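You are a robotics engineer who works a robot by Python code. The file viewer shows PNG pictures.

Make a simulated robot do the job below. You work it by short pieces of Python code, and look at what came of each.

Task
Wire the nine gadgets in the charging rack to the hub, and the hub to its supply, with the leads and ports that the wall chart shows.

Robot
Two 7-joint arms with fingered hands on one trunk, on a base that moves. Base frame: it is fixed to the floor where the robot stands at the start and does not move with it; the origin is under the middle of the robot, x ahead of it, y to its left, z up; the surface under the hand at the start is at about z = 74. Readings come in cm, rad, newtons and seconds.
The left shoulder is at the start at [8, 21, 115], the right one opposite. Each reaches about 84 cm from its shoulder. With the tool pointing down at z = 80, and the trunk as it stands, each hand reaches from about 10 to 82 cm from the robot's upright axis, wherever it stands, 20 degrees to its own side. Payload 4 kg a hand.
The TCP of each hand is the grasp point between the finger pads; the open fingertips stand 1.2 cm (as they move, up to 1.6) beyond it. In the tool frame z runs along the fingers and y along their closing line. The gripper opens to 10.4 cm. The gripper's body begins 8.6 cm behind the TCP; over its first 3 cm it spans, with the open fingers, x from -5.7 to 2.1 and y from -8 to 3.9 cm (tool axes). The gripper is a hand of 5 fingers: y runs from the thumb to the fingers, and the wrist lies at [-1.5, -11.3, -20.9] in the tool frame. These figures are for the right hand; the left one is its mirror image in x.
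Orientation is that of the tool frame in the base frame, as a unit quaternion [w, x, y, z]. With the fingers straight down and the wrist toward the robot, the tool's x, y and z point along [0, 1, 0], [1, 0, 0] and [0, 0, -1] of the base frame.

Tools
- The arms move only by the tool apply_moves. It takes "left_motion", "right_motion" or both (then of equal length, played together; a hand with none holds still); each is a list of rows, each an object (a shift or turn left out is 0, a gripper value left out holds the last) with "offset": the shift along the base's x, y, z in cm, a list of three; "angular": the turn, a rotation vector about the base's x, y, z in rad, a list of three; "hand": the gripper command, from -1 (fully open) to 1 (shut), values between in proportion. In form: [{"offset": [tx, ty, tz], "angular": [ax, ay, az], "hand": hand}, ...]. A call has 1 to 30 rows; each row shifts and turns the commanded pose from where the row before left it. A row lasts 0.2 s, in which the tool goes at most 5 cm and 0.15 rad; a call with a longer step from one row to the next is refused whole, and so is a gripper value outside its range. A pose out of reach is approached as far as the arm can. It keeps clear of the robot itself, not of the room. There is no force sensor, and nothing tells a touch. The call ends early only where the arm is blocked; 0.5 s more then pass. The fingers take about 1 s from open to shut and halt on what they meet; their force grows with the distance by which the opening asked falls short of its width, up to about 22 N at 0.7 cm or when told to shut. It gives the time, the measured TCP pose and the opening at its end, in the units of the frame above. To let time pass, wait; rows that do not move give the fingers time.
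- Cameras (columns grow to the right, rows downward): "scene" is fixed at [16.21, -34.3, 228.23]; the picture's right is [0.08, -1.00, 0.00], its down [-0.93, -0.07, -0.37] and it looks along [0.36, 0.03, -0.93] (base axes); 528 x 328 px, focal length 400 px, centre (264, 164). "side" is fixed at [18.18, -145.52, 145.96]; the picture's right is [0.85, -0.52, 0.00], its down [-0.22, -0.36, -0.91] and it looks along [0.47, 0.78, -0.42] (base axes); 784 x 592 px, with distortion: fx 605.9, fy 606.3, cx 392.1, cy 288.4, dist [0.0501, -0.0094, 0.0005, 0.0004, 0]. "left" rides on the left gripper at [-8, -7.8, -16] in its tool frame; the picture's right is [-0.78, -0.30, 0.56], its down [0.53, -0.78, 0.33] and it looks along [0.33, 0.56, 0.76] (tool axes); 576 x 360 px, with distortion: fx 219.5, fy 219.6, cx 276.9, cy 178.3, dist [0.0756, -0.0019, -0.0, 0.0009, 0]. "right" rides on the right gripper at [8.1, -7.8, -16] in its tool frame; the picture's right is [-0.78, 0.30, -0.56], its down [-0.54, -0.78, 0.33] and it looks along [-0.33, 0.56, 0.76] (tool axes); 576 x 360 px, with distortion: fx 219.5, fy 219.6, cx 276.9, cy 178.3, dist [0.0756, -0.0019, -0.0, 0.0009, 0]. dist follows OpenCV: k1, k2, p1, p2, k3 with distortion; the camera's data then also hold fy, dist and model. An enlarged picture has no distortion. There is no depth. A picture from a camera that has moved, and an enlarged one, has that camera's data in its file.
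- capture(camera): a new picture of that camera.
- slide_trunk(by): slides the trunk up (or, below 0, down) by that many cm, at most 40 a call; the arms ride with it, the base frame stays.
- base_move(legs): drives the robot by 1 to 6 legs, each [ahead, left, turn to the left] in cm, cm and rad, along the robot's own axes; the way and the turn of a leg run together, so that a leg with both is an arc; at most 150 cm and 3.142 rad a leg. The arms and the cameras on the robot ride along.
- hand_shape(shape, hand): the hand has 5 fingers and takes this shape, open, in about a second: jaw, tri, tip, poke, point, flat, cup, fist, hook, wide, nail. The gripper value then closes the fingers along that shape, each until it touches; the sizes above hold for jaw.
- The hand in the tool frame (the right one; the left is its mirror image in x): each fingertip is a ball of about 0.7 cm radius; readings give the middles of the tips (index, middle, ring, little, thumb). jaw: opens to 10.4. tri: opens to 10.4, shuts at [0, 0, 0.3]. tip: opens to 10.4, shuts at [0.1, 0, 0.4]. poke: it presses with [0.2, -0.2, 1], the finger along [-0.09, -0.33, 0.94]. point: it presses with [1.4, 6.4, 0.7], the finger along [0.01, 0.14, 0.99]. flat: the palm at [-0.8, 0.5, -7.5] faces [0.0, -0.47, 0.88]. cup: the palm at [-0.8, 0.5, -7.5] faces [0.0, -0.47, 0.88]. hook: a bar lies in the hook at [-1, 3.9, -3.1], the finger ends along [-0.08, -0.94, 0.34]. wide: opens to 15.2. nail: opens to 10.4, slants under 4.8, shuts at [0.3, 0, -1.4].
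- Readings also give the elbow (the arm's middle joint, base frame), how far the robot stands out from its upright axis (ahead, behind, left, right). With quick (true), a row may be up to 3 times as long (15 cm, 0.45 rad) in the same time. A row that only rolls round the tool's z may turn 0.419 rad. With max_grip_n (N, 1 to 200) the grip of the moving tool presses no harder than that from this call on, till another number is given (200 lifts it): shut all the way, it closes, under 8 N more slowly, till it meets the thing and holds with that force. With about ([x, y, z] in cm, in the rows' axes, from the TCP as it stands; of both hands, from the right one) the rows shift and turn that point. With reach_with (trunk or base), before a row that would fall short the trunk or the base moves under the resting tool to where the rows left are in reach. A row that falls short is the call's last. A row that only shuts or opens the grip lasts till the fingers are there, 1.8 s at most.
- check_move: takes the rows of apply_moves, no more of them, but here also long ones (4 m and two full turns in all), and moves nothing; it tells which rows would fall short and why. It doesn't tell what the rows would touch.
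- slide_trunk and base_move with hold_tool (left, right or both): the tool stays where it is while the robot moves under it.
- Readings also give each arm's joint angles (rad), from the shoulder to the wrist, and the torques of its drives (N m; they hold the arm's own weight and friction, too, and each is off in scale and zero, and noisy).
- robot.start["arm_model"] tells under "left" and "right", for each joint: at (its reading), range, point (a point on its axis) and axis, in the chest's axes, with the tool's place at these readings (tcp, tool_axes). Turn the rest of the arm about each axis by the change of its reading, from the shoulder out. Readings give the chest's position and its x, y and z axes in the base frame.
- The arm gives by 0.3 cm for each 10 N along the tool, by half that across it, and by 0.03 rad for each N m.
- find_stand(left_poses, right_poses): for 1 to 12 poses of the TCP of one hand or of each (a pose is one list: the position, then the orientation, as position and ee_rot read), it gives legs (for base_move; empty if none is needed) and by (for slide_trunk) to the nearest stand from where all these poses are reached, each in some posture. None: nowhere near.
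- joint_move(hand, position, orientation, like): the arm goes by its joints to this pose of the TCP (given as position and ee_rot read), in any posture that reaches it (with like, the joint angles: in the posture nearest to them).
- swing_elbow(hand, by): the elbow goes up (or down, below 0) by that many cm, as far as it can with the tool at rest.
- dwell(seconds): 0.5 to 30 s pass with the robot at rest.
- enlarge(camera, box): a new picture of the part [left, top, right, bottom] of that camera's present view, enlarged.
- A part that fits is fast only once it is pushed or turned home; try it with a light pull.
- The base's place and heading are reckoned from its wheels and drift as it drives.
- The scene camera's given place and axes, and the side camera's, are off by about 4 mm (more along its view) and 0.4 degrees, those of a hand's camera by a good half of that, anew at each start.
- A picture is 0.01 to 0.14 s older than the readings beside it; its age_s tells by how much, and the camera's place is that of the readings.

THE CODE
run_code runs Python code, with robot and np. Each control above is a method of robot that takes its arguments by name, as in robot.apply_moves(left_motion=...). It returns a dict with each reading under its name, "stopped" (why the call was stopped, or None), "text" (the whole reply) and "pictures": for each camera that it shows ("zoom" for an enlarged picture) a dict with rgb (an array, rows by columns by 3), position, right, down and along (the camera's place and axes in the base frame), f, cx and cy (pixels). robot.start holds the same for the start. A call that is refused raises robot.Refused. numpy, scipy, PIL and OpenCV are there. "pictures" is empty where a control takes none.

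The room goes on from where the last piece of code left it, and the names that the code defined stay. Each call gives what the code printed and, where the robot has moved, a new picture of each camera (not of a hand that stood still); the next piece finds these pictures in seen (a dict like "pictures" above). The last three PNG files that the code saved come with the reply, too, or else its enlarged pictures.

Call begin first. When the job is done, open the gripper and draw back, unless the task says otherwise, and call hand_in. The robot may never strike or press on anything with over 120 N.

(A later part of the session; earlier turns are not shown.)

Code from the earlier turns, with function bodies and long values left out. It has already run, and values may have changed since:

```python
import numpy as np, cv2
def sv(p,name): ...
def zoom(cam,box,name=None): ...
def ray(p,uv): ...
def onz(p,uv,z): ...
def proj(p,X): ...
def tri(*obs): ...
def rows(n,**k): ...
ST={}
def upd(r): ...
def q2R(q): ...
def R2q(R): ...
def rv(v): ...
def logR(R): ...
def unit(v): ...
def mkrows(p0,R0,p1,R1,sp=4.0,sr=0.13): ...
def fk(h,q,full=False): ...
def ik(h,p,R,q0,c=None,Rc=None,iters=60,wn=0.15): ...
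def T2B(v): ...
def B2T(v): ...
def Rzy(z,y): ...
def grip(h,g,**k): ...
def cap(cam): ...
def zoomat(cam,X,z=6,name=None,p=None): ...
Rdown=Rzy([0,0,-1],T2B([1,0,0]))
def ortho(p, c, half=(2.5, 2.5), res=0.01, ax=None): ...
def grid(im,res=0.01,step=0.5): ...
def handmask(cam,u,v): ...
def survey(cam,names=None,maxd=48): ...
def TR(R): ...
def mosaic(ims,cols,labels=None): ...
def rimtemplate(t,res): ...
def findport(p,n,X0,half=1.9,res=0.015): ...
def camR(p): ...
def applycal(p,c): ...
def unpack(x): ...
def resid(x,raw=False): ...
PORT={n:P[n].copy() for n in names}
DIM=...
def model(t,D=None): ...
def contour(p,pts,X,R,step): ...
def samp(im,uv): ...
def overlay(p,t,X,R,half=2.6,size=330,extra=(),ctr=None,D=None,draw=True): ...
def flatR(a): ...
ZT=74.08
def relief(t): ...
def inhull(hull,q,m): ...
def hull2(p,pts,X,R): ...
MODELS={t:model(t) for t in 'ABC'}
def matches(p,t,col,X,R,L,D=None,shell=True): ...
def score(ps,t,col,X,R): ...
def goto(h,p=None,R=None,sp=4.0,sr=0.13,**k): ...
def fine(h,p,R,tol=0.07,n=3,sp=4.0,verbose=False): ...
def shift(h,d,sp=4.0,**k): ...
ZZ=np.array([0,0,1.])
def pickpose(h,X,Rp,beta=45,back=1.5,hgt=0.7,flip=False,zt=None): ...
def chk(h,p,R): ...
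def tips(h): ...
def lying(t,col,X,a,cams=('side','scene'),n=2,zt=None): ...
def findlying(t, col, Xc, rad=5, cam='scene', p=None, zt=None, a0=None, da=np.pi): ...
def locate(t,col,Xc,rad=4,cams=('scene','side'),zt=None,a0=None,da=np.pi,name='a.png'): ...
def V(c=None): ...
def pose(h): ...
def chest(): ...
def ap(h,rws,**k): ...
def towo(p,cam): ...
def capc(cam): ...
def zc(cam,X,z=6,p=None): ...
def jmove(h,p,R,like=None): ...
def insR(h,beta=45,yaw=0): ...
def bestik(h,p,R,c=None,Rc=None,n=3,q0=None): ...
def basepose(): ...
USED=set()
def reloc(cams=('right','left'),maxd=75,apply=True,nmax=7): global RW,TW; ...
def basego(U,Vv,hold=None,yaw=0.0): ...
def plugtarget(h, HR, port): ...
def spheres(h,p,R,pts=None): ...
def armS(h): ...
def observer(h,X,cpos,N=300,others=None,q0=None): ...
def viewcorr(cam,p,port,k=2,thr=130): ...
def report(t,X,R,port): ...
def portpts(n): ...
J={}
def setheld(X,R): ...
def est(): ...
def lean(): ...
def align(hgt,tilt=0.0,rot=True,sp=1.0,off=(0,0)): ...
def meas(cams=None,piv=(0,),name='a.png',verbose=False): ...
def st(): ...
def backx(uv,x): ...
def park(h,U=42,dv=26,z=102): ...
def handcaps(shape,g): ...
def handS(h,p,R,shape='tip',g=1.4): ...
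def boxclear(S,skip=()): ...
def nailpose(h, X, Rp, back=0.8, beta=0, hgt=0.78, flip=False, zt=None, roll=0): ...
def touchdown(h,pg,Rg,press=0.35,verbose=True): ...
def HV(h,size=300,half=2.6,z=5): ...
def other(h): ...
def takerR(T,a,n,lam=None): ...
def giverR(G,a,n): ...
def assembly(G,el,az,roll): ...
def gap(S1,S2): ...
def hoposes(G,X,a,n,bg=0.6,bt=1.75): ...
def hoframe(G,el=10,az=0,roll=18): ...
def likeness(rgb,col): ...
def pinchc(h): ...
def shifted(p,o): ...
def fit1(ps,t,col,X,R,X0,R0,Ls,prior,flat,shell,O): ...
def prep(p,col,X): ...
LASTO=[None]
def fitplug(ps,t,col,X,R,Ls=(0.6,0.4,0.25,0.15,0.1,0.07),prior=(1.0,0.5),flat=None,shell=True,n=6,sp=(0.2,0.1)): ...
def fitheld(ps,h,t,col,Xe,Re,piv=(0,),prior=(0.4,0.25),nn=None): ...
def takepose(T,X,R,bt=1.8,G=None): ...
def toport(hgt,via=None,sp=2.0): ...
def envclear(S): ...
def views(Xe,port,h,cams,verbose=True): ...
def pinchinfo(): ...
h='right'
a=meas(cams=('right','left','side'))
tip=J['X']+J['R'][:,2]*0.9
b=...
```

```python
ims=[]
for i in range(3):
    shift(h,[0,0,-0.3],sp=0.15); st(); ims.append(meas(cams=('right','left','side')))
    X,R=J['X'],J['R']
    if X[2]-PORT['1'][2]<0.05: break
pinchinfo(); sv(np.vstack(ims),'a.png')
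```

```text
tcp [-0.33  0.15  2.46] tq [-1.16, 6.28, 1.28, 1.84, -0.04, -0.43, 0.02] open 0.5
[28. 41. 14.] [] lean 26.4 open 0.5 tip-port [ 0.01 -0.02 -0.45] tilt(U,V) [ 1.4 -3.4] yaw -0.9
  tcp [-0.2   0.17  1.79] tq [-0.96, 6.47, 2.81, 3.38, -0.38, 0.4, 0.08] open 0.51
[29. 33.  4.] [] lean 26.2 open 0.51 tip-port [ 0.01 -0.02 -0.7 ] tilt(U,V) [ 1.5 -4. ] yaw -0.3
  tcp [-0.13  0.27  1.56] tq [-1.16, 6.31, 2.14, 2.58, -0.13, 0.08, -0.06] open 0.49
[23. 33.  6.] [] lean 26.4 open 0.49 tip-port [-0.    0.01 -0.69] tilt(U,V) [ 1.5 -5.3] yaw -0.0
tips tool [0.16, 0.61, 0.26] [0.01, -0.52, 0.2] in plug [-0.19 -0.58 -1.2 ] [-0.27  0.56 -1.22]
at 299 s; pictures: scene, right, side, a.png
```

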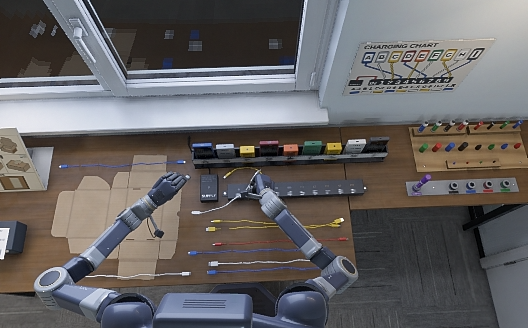

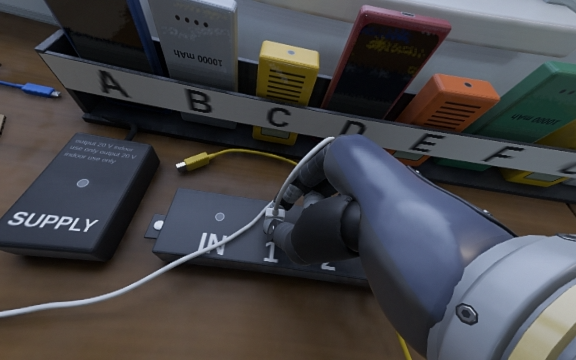

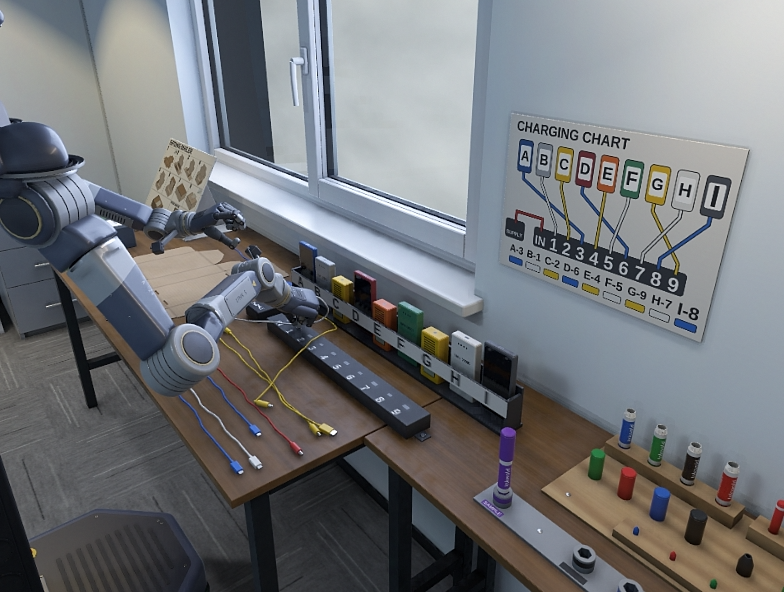

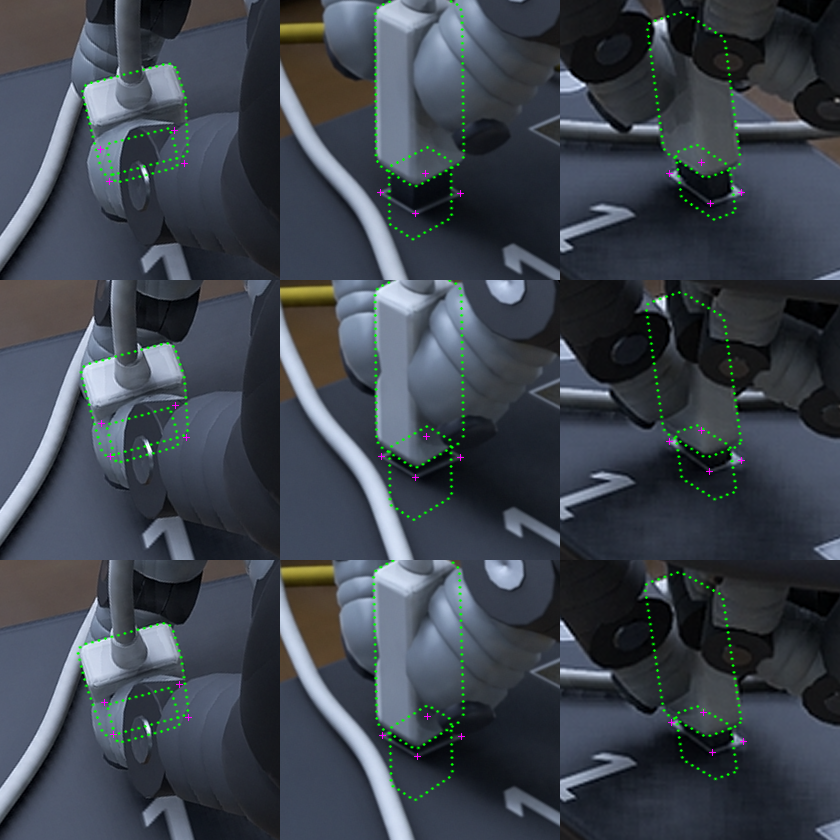

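```python
shift(h,[0,0,0.15]); grip(h,0.6); upd(robot.dwell(seconds=0.5)); st()
def seated(cams=None,name='a.png',half=2.0):
    port,t=J['port'],J['t']; x=T2B([0,1,0]); Re=np.c_[x,np.cross(-ZZ,x),-ZZ]; Xe=PORT[port]+[0,0,0.15]
    ps=views(Xe,port,J['h'],cams or J['cams'],False)
    X,R,s=fitplug(ps,t,J['col'],Xe,Re,Ls=(0.3,0.2,0.15,0.1,0.07),prior=(0.2,0.1),shell=False,n=4,sp=(0.08,0.03)); J['X'],J['R']=X,R
    print('seated: gap',round(float(X[2]-PORT[port][2]),2),s,end=' '); report(t,X,R,port)
    im=np.hstack([overlay(shifted(p,o),t,X,R,half=half,size=300,extra=portpts(port),ctr=X+[0,0,1.0]) for p,o in zip(ps,LASTO[0])])
    if name: sv(im,name)
    return im
shift(h,[0,0,0.8]); seated();
```

```text
tcp [-0.14  0.22  1.52] tq [-1.48, 7.53, 3.62, 4.72, -0.35, 0.75, 0.13] open 1.95
seated: gap 0.19 [35. 50.  8. 12.] tip-port [ 0.02 -0.06 -0.7 ] tilt(U,V) [ 1.1 -5.6] yaw -0.7
at 302 s; pictures: scene, right, side, a.png
```

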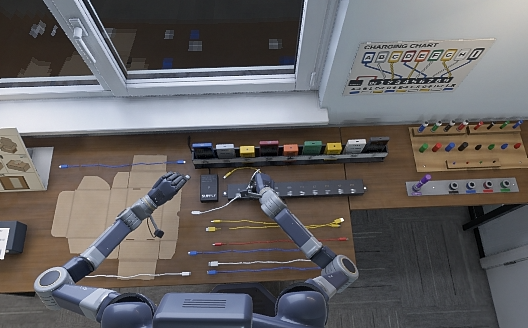

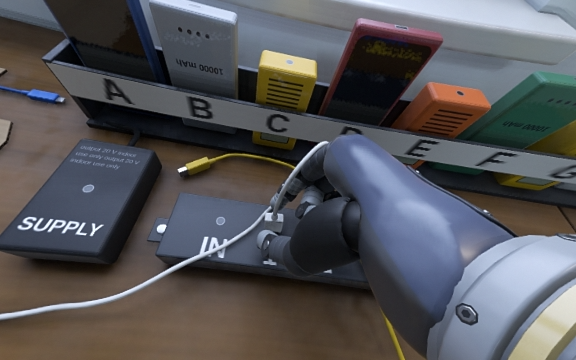

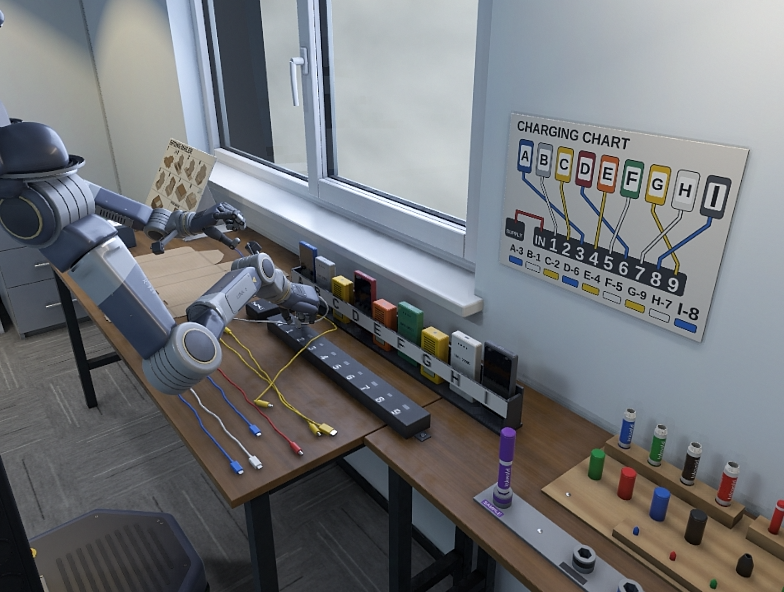

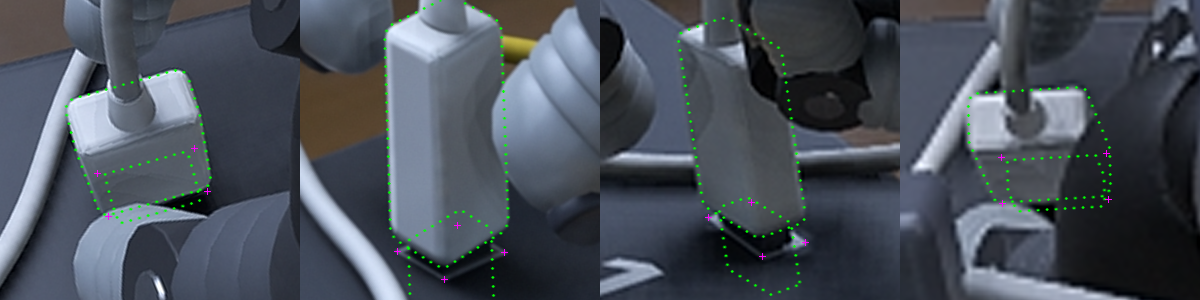

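```python
X,R=J['X'],J['R']; p1,R1=pose(h); c=X-2.0*R[:,2]
fine(h,p1+(c-pinchc(h)),R1,n=1); grip(h,1.0,max_grip_n=7); grip(h,1.0,max_grip_n=13); setheld(X,R); st()
shift(h,T2B([0,-0.25,0])); st(); ims=[meas(cams=('right','left'))]
for i in range(3):
    shift(h,[0,0,-0.25],sp=0.15); st(); ims.append(meas(cams=('right','left'))); pinchinfo()
sv(mosaic(ims,2),'a.png')
```

```text
tcp [-0.12  0.05  2.5 ] tq [-1.53, 6.72, 2.72, 4.03, -0.15, 0.39, 0.13] open 0.0
  tcp [-0.05 -0.05  2.5 ] tq [-1.01, 7.34, 2.63, 3.1, -0.27, 0.13, -0.07] open 0.0
[18. 41.] [] lean 26.3 open 0.0 tip-port [ 0.07 -0.1  -0.69] tilt(U,V) [ 4.1 -3.7] yaw -1.6
  tcp [-0.09 -0.03  2.46] tq [-1.01, 6.21, 1.44, 2.21, -0.14, -0.36, -0.13] open 0.0
[17. 41.] [] lean 26.4 open 0.0 tip-port [ 0.05 -0.07 -0.7 ] tilt(U,V) [ 4.6 -3.8] yaw -1.1
tips tool [0.09, 0.68, 0.55] [-0.09, -1.1, 0.31] in plug [ 0.05  0.81 -1.76] [ 0.12 -0.97 -2.04]
  tcp [-0.13 -0.02  2.37] tq [-1.14, 6.57, 1.46, 0.9, -0.25, -0.66, -0.22] open 0.0
[18. 46.] [] lean 26.6 open 0.0 tip-port [ 0.11 -0.17 -0.72] tilt(U,V) [ 3.7 -6. ] yaw -1.9
tips tool [0.09, 0.68, 0.55] [0.0, -1.06, 0.25] in plug [ 0.07  0.67 -1.72] [ 0.14 -1.06 -2.07]
  tcp [-0.02 -0.04  2.12] tq [-0.84, 5.04, 0.49, 0.77, -0.27, -0.95, -0.16] open 0.0
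[18. 40.] [] lean 26.6 open 0.0 tip-port [ 0.07 -0.13 -0.87] tilt(U,V) [ 3.9 -4.4] yaw -2.5
tips tool [0.09, 0.68, 0.55] [0.0, -1.06, 0.25] in plug [ 0.1   0.81 -1.6 ] [ 0.17 -0.92 -1.96]
at 307 s; pictures: scene, right, side, a.png
```

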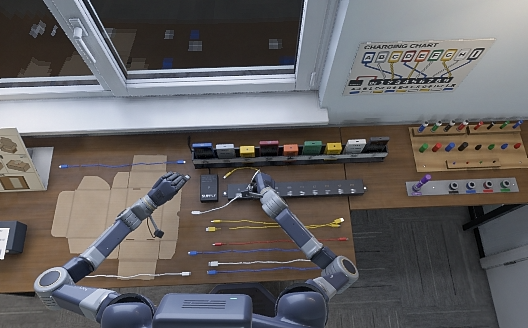

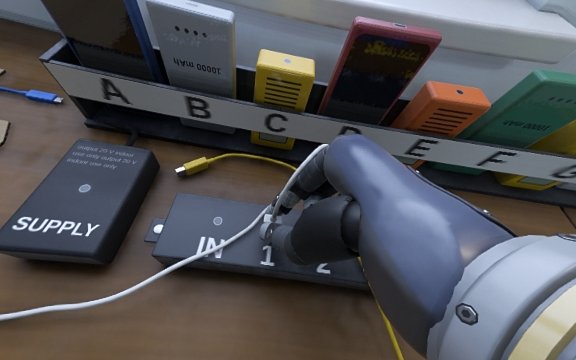

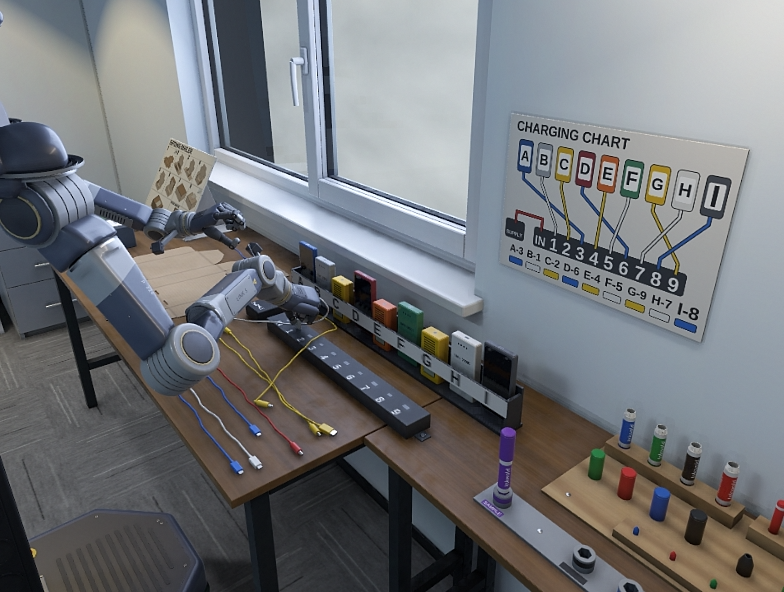

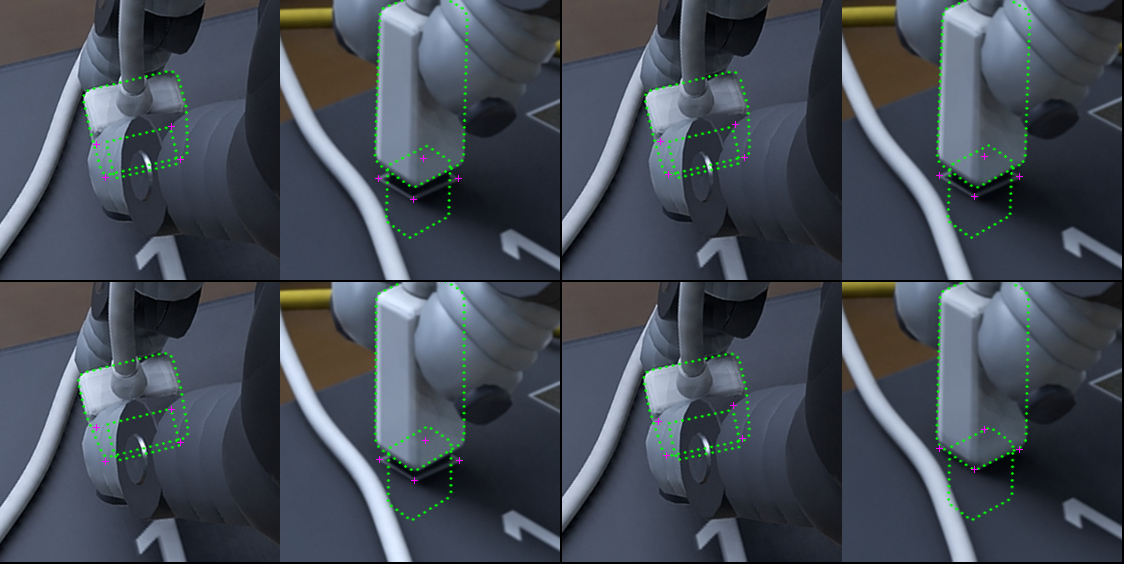

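```python
shift(h,T2B([0.05,-0.08,-0.25]),sp=0.15); st(); a=meas(cams=('right','left'))
shift(h,[0,0,0.55]); st(); grip(h,0.55); shift(h,T2B([0,-1.2,1.5]),sp=1); b=seated(cams=('right','left','side'))
```

```text
tcp [ 0.04 -0.15  2.02] tq [-1.33, 4.22, -0.37, -1.17, -0.04, -1.42, -0.28] open 0.0
[18. 40.] [] lean 26.7 open 0.0 tip-port [ 0.02 -0.05 -0.91] tilt(U,V) [ 1.9 -2.6] yaw -2.0
  tcp [-0.01 -0.27  2.29] tq [-1.73, 6.13, 2.52, 2.72, -0.42, -0.12, -0.03] open 0.0
seated: gap -0.05 [33. 55. 12.] tip-port [-0.   -0.02 -0.95] tilt(U,V) [0.3 0. ] yaw -1.7
at 311 s; pictures: scene, right, side, a.png
```

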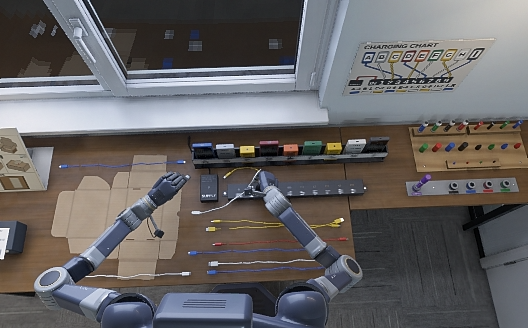

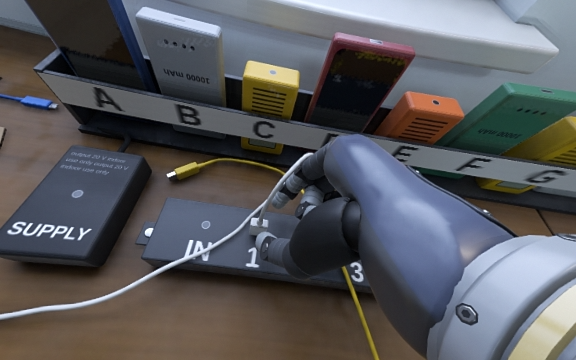

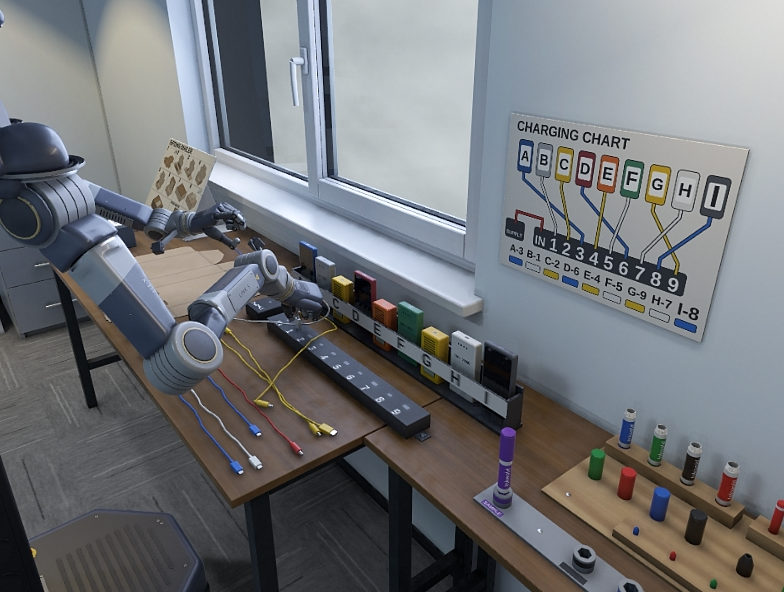

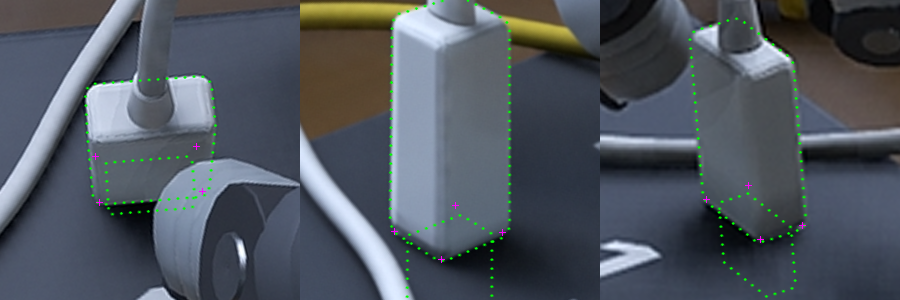

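```python
X,R=J['X'],J['R']; p1,R1=pose(h)
fine(h,p1+(X-1.6*R[:,2]-pinchc(h)),R1,n=1,sp=1); grip(h,1.0,max_grip_n=3); st(); shift(h,[0,0,0.45],sp=0.15); st(); grip(h,0.5)
shift(h,T2B([0,-2,1.5]),sp=1); a=seated(cams=('right','left'),name=None); USED.add('1')
shift(h,T2B([-1,-6,4]),sp=1.5); shift(h,T2B([-6,-8,8]),sp=3)
def look(G,t,col,Xc,a0=None,da=np.pi,rad=3.5,Rl=None,hgt=11,zt=None,dU=6):
    m=1 if G=='left' else -1
    p=np.array([Xc[0],Xc[1],ZT+hgt])+T2B([dU,m*7,0]); Rl=Rdown if Rl is None else Rl
    p0=pose(G)[0]
    if np.linalg.norm((p-p0)[:2])>8: goto(G,np.r_[p[:2],max(p0[2]-3,p[2]+3)],Rl)
    goto(G,p,Rl); q=zc(G,np.r_[Xc[:2],ZT+.5],3)
    s,X,a=findlying(t,col,Xc,rad,p=q,a0=a0,da=da,zt=zt); X2,R2,ps=lying(t,col,X,a,(G,),n=3,zt=zt)
    J.clear(); J.update(G=G,t=t,col=col,X=X2,R=R2,zt=zt); print('coarse',round(float(s),2))
    return np.hstack([overlay(q,t,X2,R2,half=7,size=300),overlay(ps[0],t,X2,R2,half=2.6,size=300)])
E=onz(capc('scene'),(196,213),74.4); print(B2T(E))
b=look('left','C','white',E,a0=T2B([0,1,0]),da=1.2); sv(np.hstack([a,b]),'a.png')
```

```text
tcp [-0.03 -0.21  1.87] tq [-1.28, 6.96, 2.8, 4.22, -0.2, 0.52, 0.04] open 0.46
  tcp [-0.11 -0.05  2.14] tq [-2.18, 7.98, 4.25, 5.52, -0.27, 1.12, 0.25] open 0.45
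seated: gap -0.05 [36. 50.] tip-port [ 0.02 -0.03 -0.95] tilt(U,V) [ 2.6 -0.2] yaw -1.7
[ 53.14 -11.31  74.4 ]
lying [ 53.37 -10.25  74.43] [ 0.08  1.   -0.  ] [69.]
coarse 0.98
at 322 s; pictures: scene, right, left, side, a.png
```

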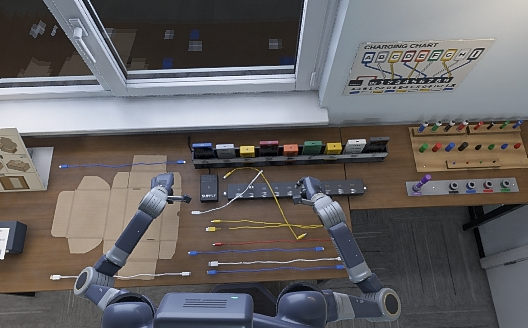

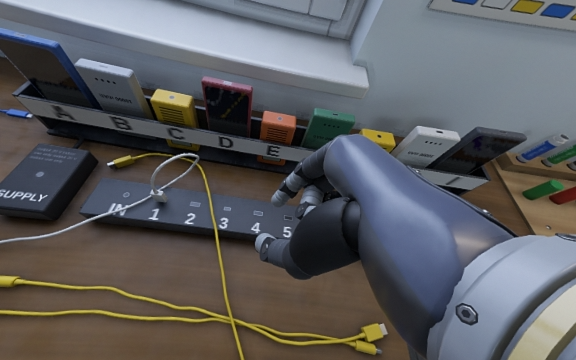

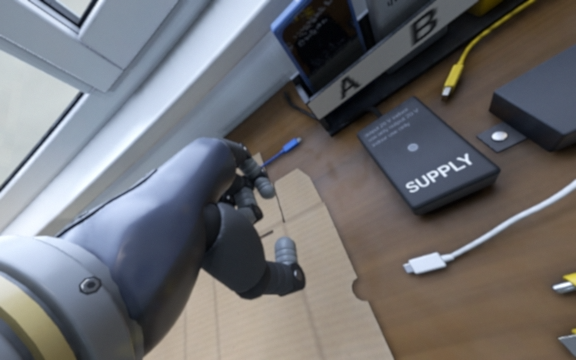

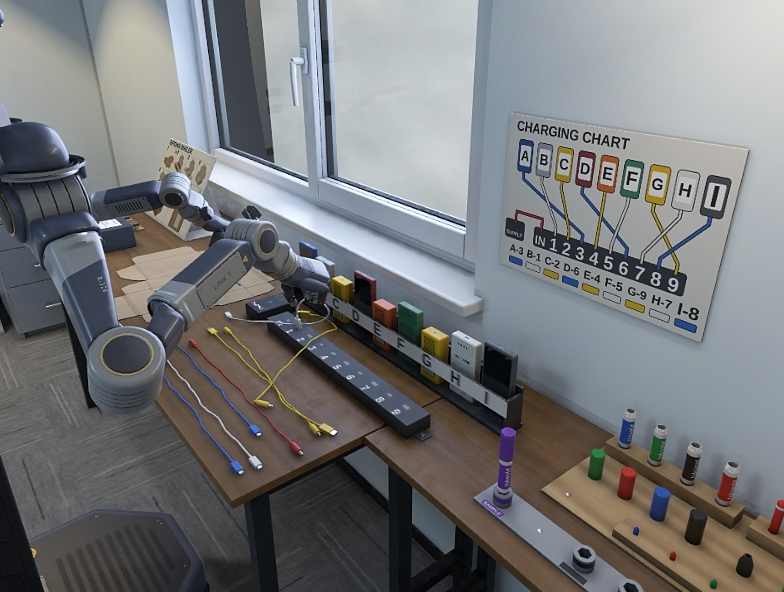

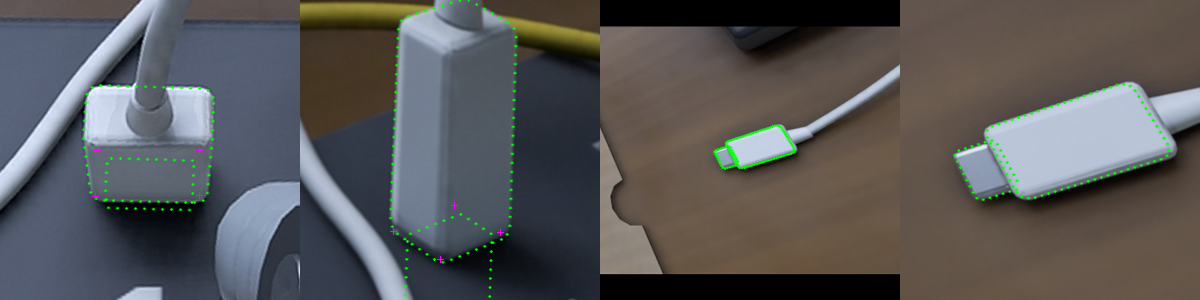

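```python
def gfor(w): return float(np.clip(1-2*w/10.3,-1,1))
def pick(back=0.7,beta=0,dyaw=0,extra=1.0,F=5,lift=5,off=0.0):
    G,t=J['G'],J['t']; X,R=J['X'],J['R']
    if ST[G+'_shape']!='nail': upd(robot.hand_shape(shape='nail',hand=G))
    w=DIM[t]['w']+extra; grip(G,gfor(w))
    pg,Rg=nailpose(G,X,rv([0,0,dyaw])@R,back=back,beta=beta,zt=J.get('zt')); pg=pg+Rg[:,1]*off
    bc=boxclear(handS(G,pg,Rg,'nail',w/2+.7),skip=('table','table2')); print('clear',bc)
    if min(bc.values())<0.1: print('TOO TIGHT'); return None
    goto(G,pg+[0,0,5],Rg); c=chk(G,pg,Rg)
    if not c.startswith('every'): print(c); return None
    fine(G,pg+[0,0,1.6],Rg,n=1,sp=2)
    q=zc(G,X,4); X3,R3,s=fitplug([q],t,J['col'],X,R,prior=(0.3,0.1),flat=X[2],n=2,sp=(0.1,0.03)); d=X3-X; print('corr',B2T(d),s)
    im=overlay(q,t,X3,R3,half=3.2,size=280,extra=tips(G))
    if s[0]>25 and np.linalg.norm(d)<0.6: pg=pg+d
    elif s[0]<=25: print('weak recheck')
    touchdown(G,pg,Rg); grip(G,1.0,max_grip_n=F); upd(robot.dwell(seconds=0.5))
    shift(G,[0,0,2.4],sp=0.8); shift(G,[0,0,lift-2.4],sp=1.2); print('opening',ST[G+'_opening'],ST[G+'_fingertips'][0],ST[G+'_fingertips'][4])
    a=R[:,2]; J['GX']=Rg.T@(X+d*(s[0]>25)-pg+[0,0,0.15]); J['GR']=Rg.T@R
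    return np.hstack([im,HV(G,280)])
def gest():
    p1,R1=pose(J['G']); return p1+R1@J['GX'],R1@J['GR']
def gfit(piv=(0,),prior=(0.4,0.15),nn=None,z=None):
    G=J['G']; T=other(G); X,R=gest(); ps=[zc(c,X-R[:,2],4 if np.linalg.norm(capc(c)['position']-X)<24 else 6) for c in(G,T)]; ps[0]['free']=0.3
    X,R,s=fitheld(ps,G,J['t'],J['col'],X,R,piv=piv,prior=prior,nn=nn); p1,R1=pose(G); J['GX']=R1.T@(X-p1); J['GR']=R1.T@R; J['X'],J['R'],J['s']=X,R,s
    print('gfit',s,B2T(X),'axis',B2T(R[:,2]),'pinch at',(pinchc(G)-X)@R,'off',ps[0]['off'])
    return np.hstack([overlay(p,J['t'],X,R,half=3,size=280,extra=tips(T)) for p in ps])
def present(U=52,Vv=None,z=93,el=10,az=0,roll=18):
    G=J['G']; T=other(G); m=1 if G=='left' else -1
    if Vv is None: Vv=basepose()[1]
    a,n=hoframe(G,el,az,roll); XH=T2B([U,Vv,z]); J['ho']=(XH,a,n); pG,RG,pT,RTk=hoposes(G,XH,a,n)
    if ST[T+'_shape']!='tip': upd(robot.hand_shape(shape='tip',hand=T))
    grip(T,0.55); sb_=pT-12*RTk[:,2]+T2B([0,-4*m,4]); c=chk(T,sb_,RTk)
    if not c.startswith('every'): print('T',c); return None
    goto(T,sb_,RTk)
    p0,R0=pose(G); goto(G,np.r_[(p0*0.7+pG*0.3)[:2],max(pG[2]-3,p0[2])],rv(logR(RG@R0.T)*0.3)@R0,sp=2,sr=0.1); goto(G,pG,RG,sp=2,sr=0.1); print('open',ST[G+'_opening'],ST[G+'_elbow'],ST[T+'_elbow'])
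    return gfit(piv=[x*(1) for x in(-40,-25,-10,10,25,40)],nn=2)
a=pick(); sv(a,'a.png')
if a is not None and ST['left_opening']>0.5: b=present(); sv(np.hstack([a,b]),'a.png')
```

```text
clear {'sup': 1.04, 'hub': 11.68, 'rack': 12.94, 'A': 15.76}
corr [0.16 0.08 0.  ] [38.]
down [ 0.02  0.01 -0.16] [0.61, 0.79] [0.04, 4.55, 1.6, 4.14, -0.2, 0.44, 0.02]
opening 0.89 [-0.37, 1.02, -1.41] [-0.25, -1.31, -1.45]
open 0.88 [28.69, 8.44, 95.16] [14.62, -58.66, 93.4]
gfit [38. 30.] [ 51.81 -24.94  93.44] axis [-0.16  0.98 -0.07] pinch at [-0.27  0.06 -0.2 ] off [ 0.18 -0.01]
at 341 s; pictures: scene, right, left, side, a.png
```

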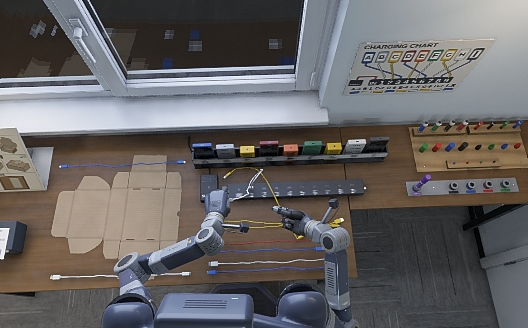

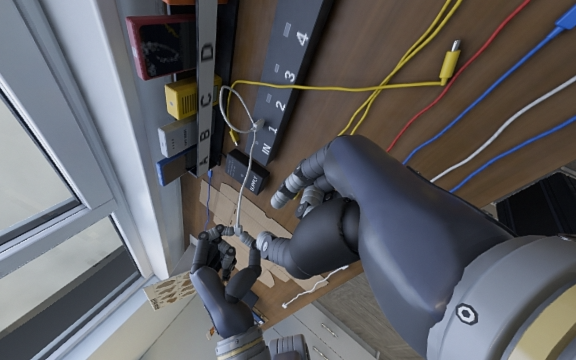

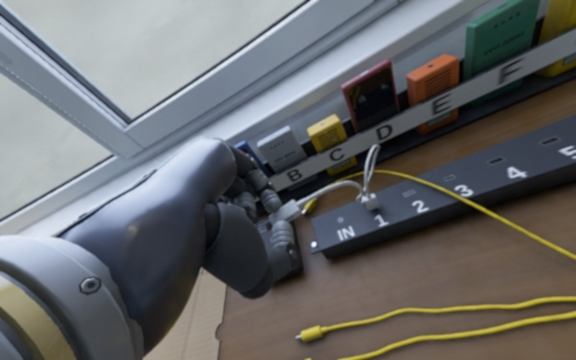

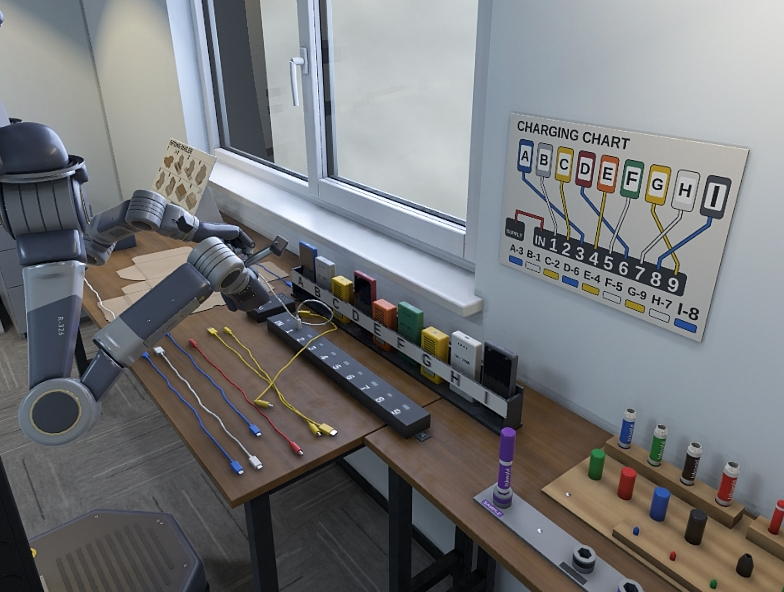

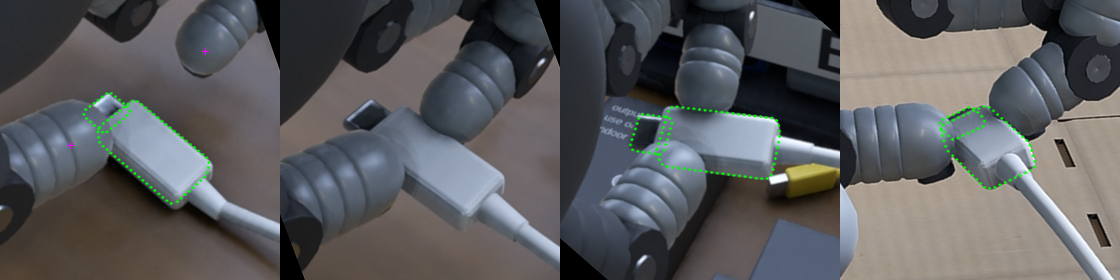

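```python
def level(frac=0.9,thr=12):
    G=J['G']; X,R=gest(); XH,a,n=J['ho']; p1,R1=pose(G); c=pinchc(G)
    ax=np.cross(R[:,2],a); an=np.arccos(np.clip(R[:,2]@a,-1,1))
    if np.degrees(an)<thr: return None
    Q=rv(unit(ax)*an*frac); ck=chk(G,c+Q@(p1-c),Q@R1)
    if not ck.startswith('every'): print('level',ck); return None
    goto(G,c+Q@(p1-c),Q@R1,sp=1,sr=0.07); return gfit(piv=(-12,0,12),nn=2)
def take(port,bt=1.75,F=7):
    G=J['G']; T=other(G); X,R=gest(); pT,RTk=takepose(T,X,R,bt)
    g=gap(handS(G,*pose(G),'nail',DIM[J['t']]['w']/2+.62),handS(T,pT,RTk,'tip',1.1)); c=chk(T,pT,RTk); print('gap',round(g,2),c)
    if g<0.0 or not c.startswith('every'): return None
    zt=RTk[:,2]; goto(T,pT-9*zt,RTk,sp=2.5); fine(T,pT-2.2*zt,RTk,n=1,sp=1.5)
    X0=X; im=gfit(prior=(0.3,0.1),nn=3); X,R=J['X'],J['R']
    if J['s'].sum()<40 or np.linalg.norm(X-X0)>0.6: print('CHECK'); return im
    pT,RTk=takepose(T,X,R,bt); fine(T,pT,RTk,n=2,sp=0.8)
    grip(T,1.0,max_grip_n=F); upd(robot.dwell(seconds=0.5)); print('T',ST[T+'_opening'],ST[T+'_fingertips'][0],ST[T+'_fingertips'][4])
    J.update(h=T,port=port,cams=(T,G,'side','scene')); setheld(X,R)
    return np.hstack([im]+[overlay(zc(c,X,4),J['t'],X,R,half=3,size=280,extra=tips(T),draw=False) for c in(G,T)])
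def letgo():
    G=J['G']; X,R=est(); grip(G,0.3); shift(G,R[:,2]*3-pose(G)[1][:,2]*1.0,sp=1.5); grip(J['h'],1.0,max_grip_n=8); shift(G,R[:,2]*9+[0,0,3],sp=3); print('T open',ST[J['h']+'_opening'])
a=take('B'); sv(a,'a.png')
```

```text
gap 0.78 every row is in reach
gfit [33. 26.] [ 51.97 -25.03  93.37] axis [-0.11  0.99 -0.06] pinch at [-0.16  0.15 -0.05] off [ 0.33 -0.13]
T 0.31 [0.14, 0.83, 0.39] [-0.01, -0.99, 0.29]
at 349 s; pictures: scene, right, side, a.png
```

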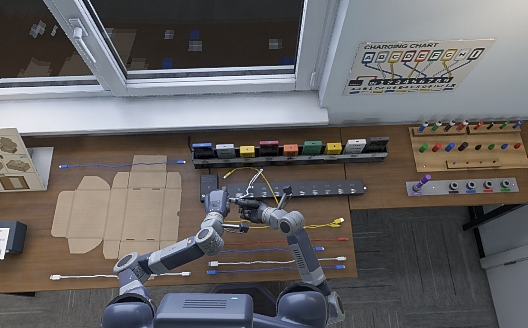

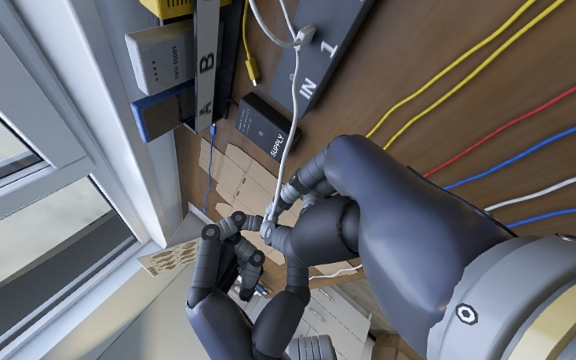

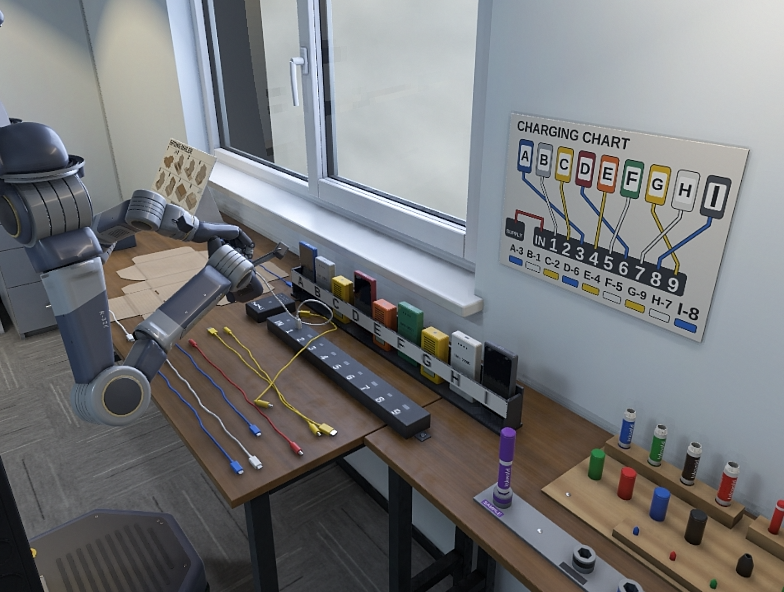

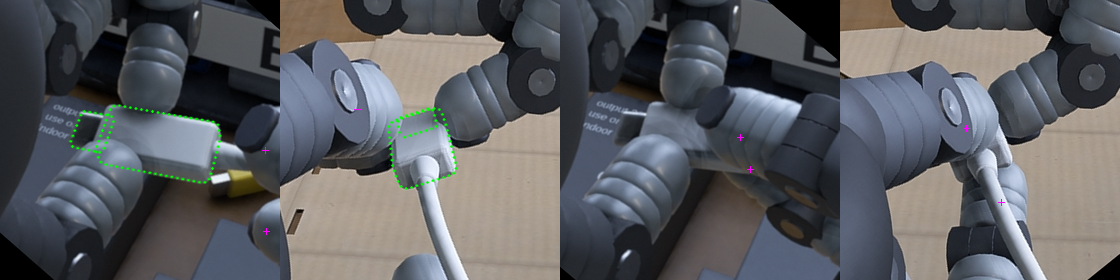

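```python
def watch(rel=None,N=1200,hand=None):
    G=hand or other(J['h']); m=1 if G=='left' else -1; X=PORT[J['port']]+[0,0,1]
    rel=rel or ([-16,27*m,13] if X[2]<82 else [-20,26*m,9])
    ob=observer(G,X,PORT[J['port']]+T2B(rel),N=N,q0=ST[G+'_joint angles'])
    for o in ob[:5]:
        c=chk(G,o[1],o[2])
        if c.startswith('every'):
            p0,R0=pose(G); mid=(p0+o[1])/2+T2B([-3,2*m,2]); goto(G,mid,rv(logR(o[2]@R0.T)/2)@R0); goto(G,o[1],o[2]); print('watch cam at',B2T(capc(G)['position']-PORT[J['port']]),ST[G+'_elbow']); return True
    print('no watch pose',len(ob)); return False
letgo()
if toport(8,via=[-10,0,0]) and toport(2.5):
    print(ST['right_joint angles'],ST['right_elbow']); watch(); a=meas(piv=(-15,0,15),verbose=True); pinchinfo()
```

```text
T open 0.32
[0.269, 1.3, -1.351, 0.963, 1.075, -0.838, 0.869] [47.08, -50.11, 110.79]
watch cam at [-21.42  25.43   9.06] [25.99, 24.9, 114.01]
  right [('A', [-0.08, 0.04, -0.01], 171)]
  left []
[21. 20. 11.  1.] ['nocorr'] lean 24.8 open 0.37 tip-port [-0.12  0.02  2.18] tilt(U,V) [-3.3 -0.4] yaw 7.5
tips tool [0.1, 0.68, 0.31] [0.0, -0.88, 0.3] in plug [ 0.09 -0.79 -2.2 ] [-0.01  0.76 -2.07]
at 362 s; pictures: scene, right, left, side, a.png
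```

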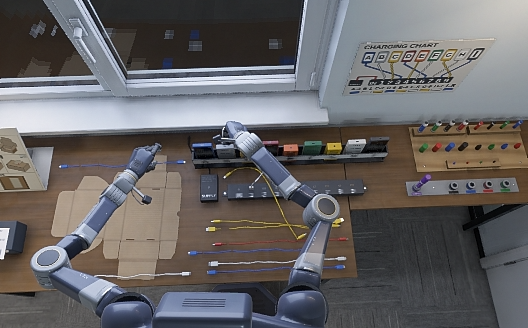

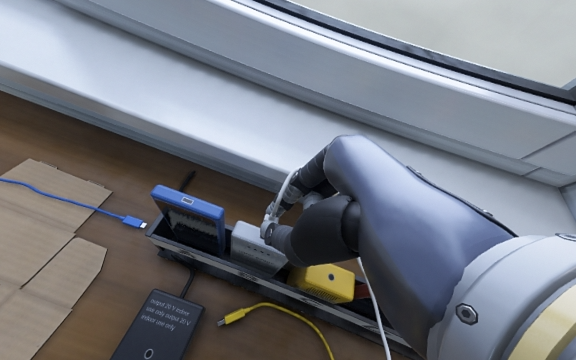

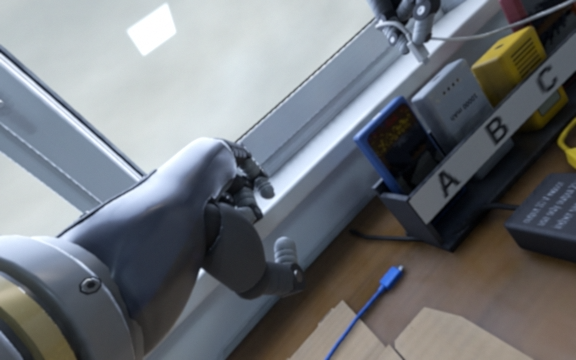

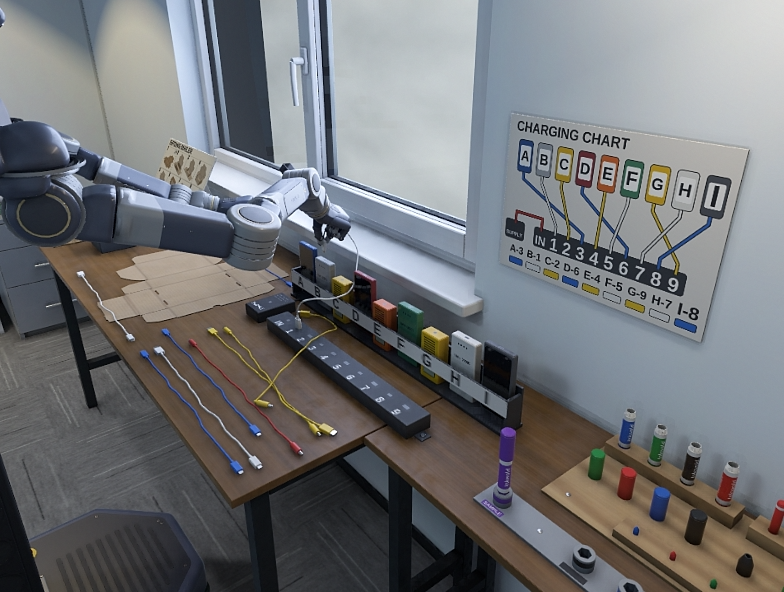

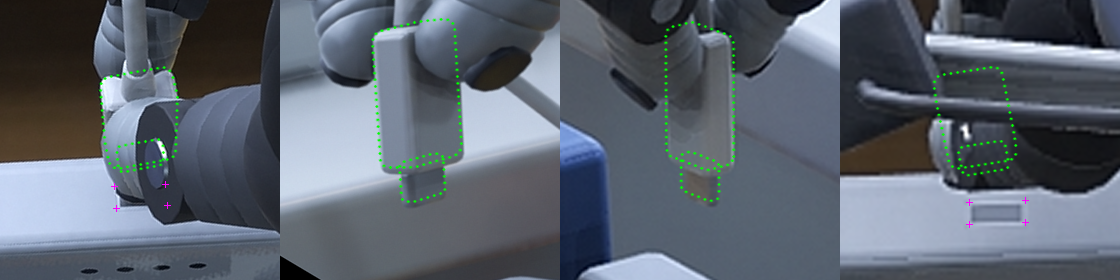

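```python
def matches(p,t,col,X,R,L,D=None,shell=True):
    key='M'+col
    sc=p['f']/((X-p['position'])@p['along']); body,sh=MODELS[t] if D is None else model(t,D); out=[]
    Lp=max(L*sc,2.0); offs=np.linspace(-Lp,Lp,int(min(61,4*Lp+1))); H,W=p['rgb'].shape[:2]
    hb,hs,hr=hull2(p,body,X,R),hull2(p,sh,X,R),hull2(p,relief(t),X,R)
    for part,pts in (('b',body),('s',sh)):
        if part=='s' and (not shell or L>0.21): continue
        loc,q,n,hull=contour(p,pts,X,R,max(0.08*sc,1.5) if part=='b' else max(0.05*sc,1.2))
        ok=(q[:,0]>3)&(q[:,0]<W-3)&(q[:,1]>3)&(q[:,1]<H-3)
        if part=='b':
            ok&=~inhull(hr,q,0.05*sc)
            if (p['position']-X)@R[:,2]>0: ok&=~inhull(hs,q,(0.05+L*.5)*sc)
        else: ok&=~inhull(hb,q,0.08*sc)
        if 'floor' in p and part=='s': ok&=(X+loc@R.T)[:,2]>p['floor']
        if 'occ' in p and ok.any():
            W3=X+loc@R.T; d=W3-p['position']; dist=np.linalg.norm(d,axis=1); d/=dist[:,None]; c=p['occ'][0]-p['position']; s_=d@c.T
            ok&=~((((c**2).sum(1)[None]-s_**2)<(p['occ'][1]*0.92)[None]**2)&(s_<dist[:,None]-0.2)).any(1)
        if ok.sum()==0: continue
        loc,q,n=loc[ok],q[ok],n[ok]; uv=q[:,None]+n[:,None]*offs[None,:,None]
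        e=max(1,L*sc/15)
        g=np.linalg.norm(samp(p['F'],uv+e*n[:,None])-samp(p['F'],uv-e*n[:,None]),axis=-1)
        if part=='b':
            d=max(2.0,0.05*sc); mi,mo=samp(p[key],uv-d*n[:,None]),samp(p[key],uv+d*n[:,None]); S=np.clip(mi-mo,0,1)*np.sqrt(g/60); th=0.2
            if col=='white': S=np.maximum(S,0.55*np.clip(mi*2,0,1)*np.sqrt(np.clip(g-3,0,50)/30))
        else: S=np.sqrt(np.clip(g-3,0,70)/40); th=0.4
        S=S*np.exp(-0.5*(offs/Lp)**2*0.6); k=S.argmax(1); s=S.max(1); ok=(s>th)&(k>0)&(k<len(offs)-1)
        out.append((loc[ok],(q+n*offs[k][:,None])[ok],n[ok],np.minimum(s[ok],1),sc,(offs[k]/sc)[ok]))
    return out
def occl(h):
    i,t_=tips(h); p1,R1=pose(h); f=np.array(ST[h+'_fingertips']); g=(f[0,1]-f[4,1])/2
    return handS(h,p1+R1[:,1]*(f[0,1]+f[4,1])/2,R1,ST[h+'_shape'],g)
def hidden(p,X,occ):
    d=X-p['position']; dist=np.linalg.norm(d); d=d/dist; c=occ[0]-p['position']; s_=c@d
    return bool(((((c**2).sum(1)-s_**2)<(occ[1]+0.25)**2)&(s_<dist)&(s_>3)).any())
def viewcorr(cam,p,port,k=2,thr=70,occ=None):
    X=PORT[port]; cand=sorted([n for n in PORT if n not in USED],key=lambda n:np.linalg.norm(PORT[n]-X)); out=[]
    for n in cand[:7]:
        u,v=proj(p,PORT[n]); d=PORT[n]-p['position']
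        if d@p['along']<3 or not(8<u<568 and 8<v<352) or -unit(d)[2]<0.12: continue
        if occ is not None and hidden(p,PORT[n],occ): continue
        if n==port and J.get('low'): continue
        if cam in('left','right') and (u>330 if cam=='right' else u<225) and v>140: continue
        q=zc(cam,PORT[n],6,p); Y,uv,s=findport(q,n,PORT[n],half=1.15+0.25/max(-unit(d)[2],0.25)); e=PORT[n]-Y; r=unit(d); e-=r*(e@r)
        if s>thr and np.linalg.norm(e)<0.6: out.append((n,e,s))
        if len(out)>=k+1: break
    if len(out)>=3:
        m=np.median([o[1] for o in out],0); out=[o for o in out if np.linalg.norm(o[1]-m)<0.1] or out
    elif len(out)==2 and np.linalg.norm(out[0][1]-out[1][1])>0.15: out=[max(out,key=lambda o:o[2])]
    return out
def views(Xe,port,h,cams,verbose=True):
    ps=[]; occ=occl(h); J['low']=Xe[2]-PORT[port][2]<DIM[J['t']]['sl']+0.8
    for c in cams:
        p=capc(c); dist=np.linalg.norm(Xe-p['position'])
        q=zc(c,Xe+[0,0,0.4],6 if dist>24 else 4,p); q['floor']=PORT[port][2]+0.05
        cc_=occ[0][np.linalg.norm(occ[0]-p['position'],axis=1)>5]; q['occ']=(cc_,occ[1][np.linalg.norm(occ[0]-p['position'],axis=1)>5])
        if c in('left','right'):
            o=viewcorr(c,p,port,occ=q['occ'])
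            if verbose: print(' ',c,[(n,B2T(e).round(2).tolist(),int(s)) for n,e,s in o])
            if o:
                w=np.array([s/(3+np.linalg.norm(PORT[n]-PORT[port])) for n,e,s in o]); q['position']=q['position']+(w@np.array([e for n,e,s in o]))/w.sum(); q['free']=0.012
            else: q['nocorr']=True; q['free']=0.3
        ps.append(q)
    return ps
shift('left',[0,0,4])
a=meas(verbose=True); align(0.9); b=meas(verbose=True); sv(np.vstack([a,b]),'a.png')
```

```text
right [('A', [-0.1, 0.06, -0.02], 182)]
  left [('A', [0.0, -0.16, 0.23], 100), ('C', [-0.02, -0.11, 0.22], 96)]
[20. 38. 32.  1.] [] lean 24.8 open 0.37 tip-port [-0.19  0.04  2.12] tilt(U,V) [-4.   0.4] yaw 5.0
  right [('A', [-0.04, -0.05, -0.04], 156)]
  left [('A', [-0.02, -0.06, 0.06], 89), ('C', [-0.03, -0.04, 0.05], 95)]
[20. 57. 37.  3.] [] lean 24.4 open 0.37 tip-port [ 0.2  -0.15  1.03] tilt(U,V) [ 0.6 -0.9] yaw 0.1
at 364 s; pictures: scene, right, left, side, a.png
```

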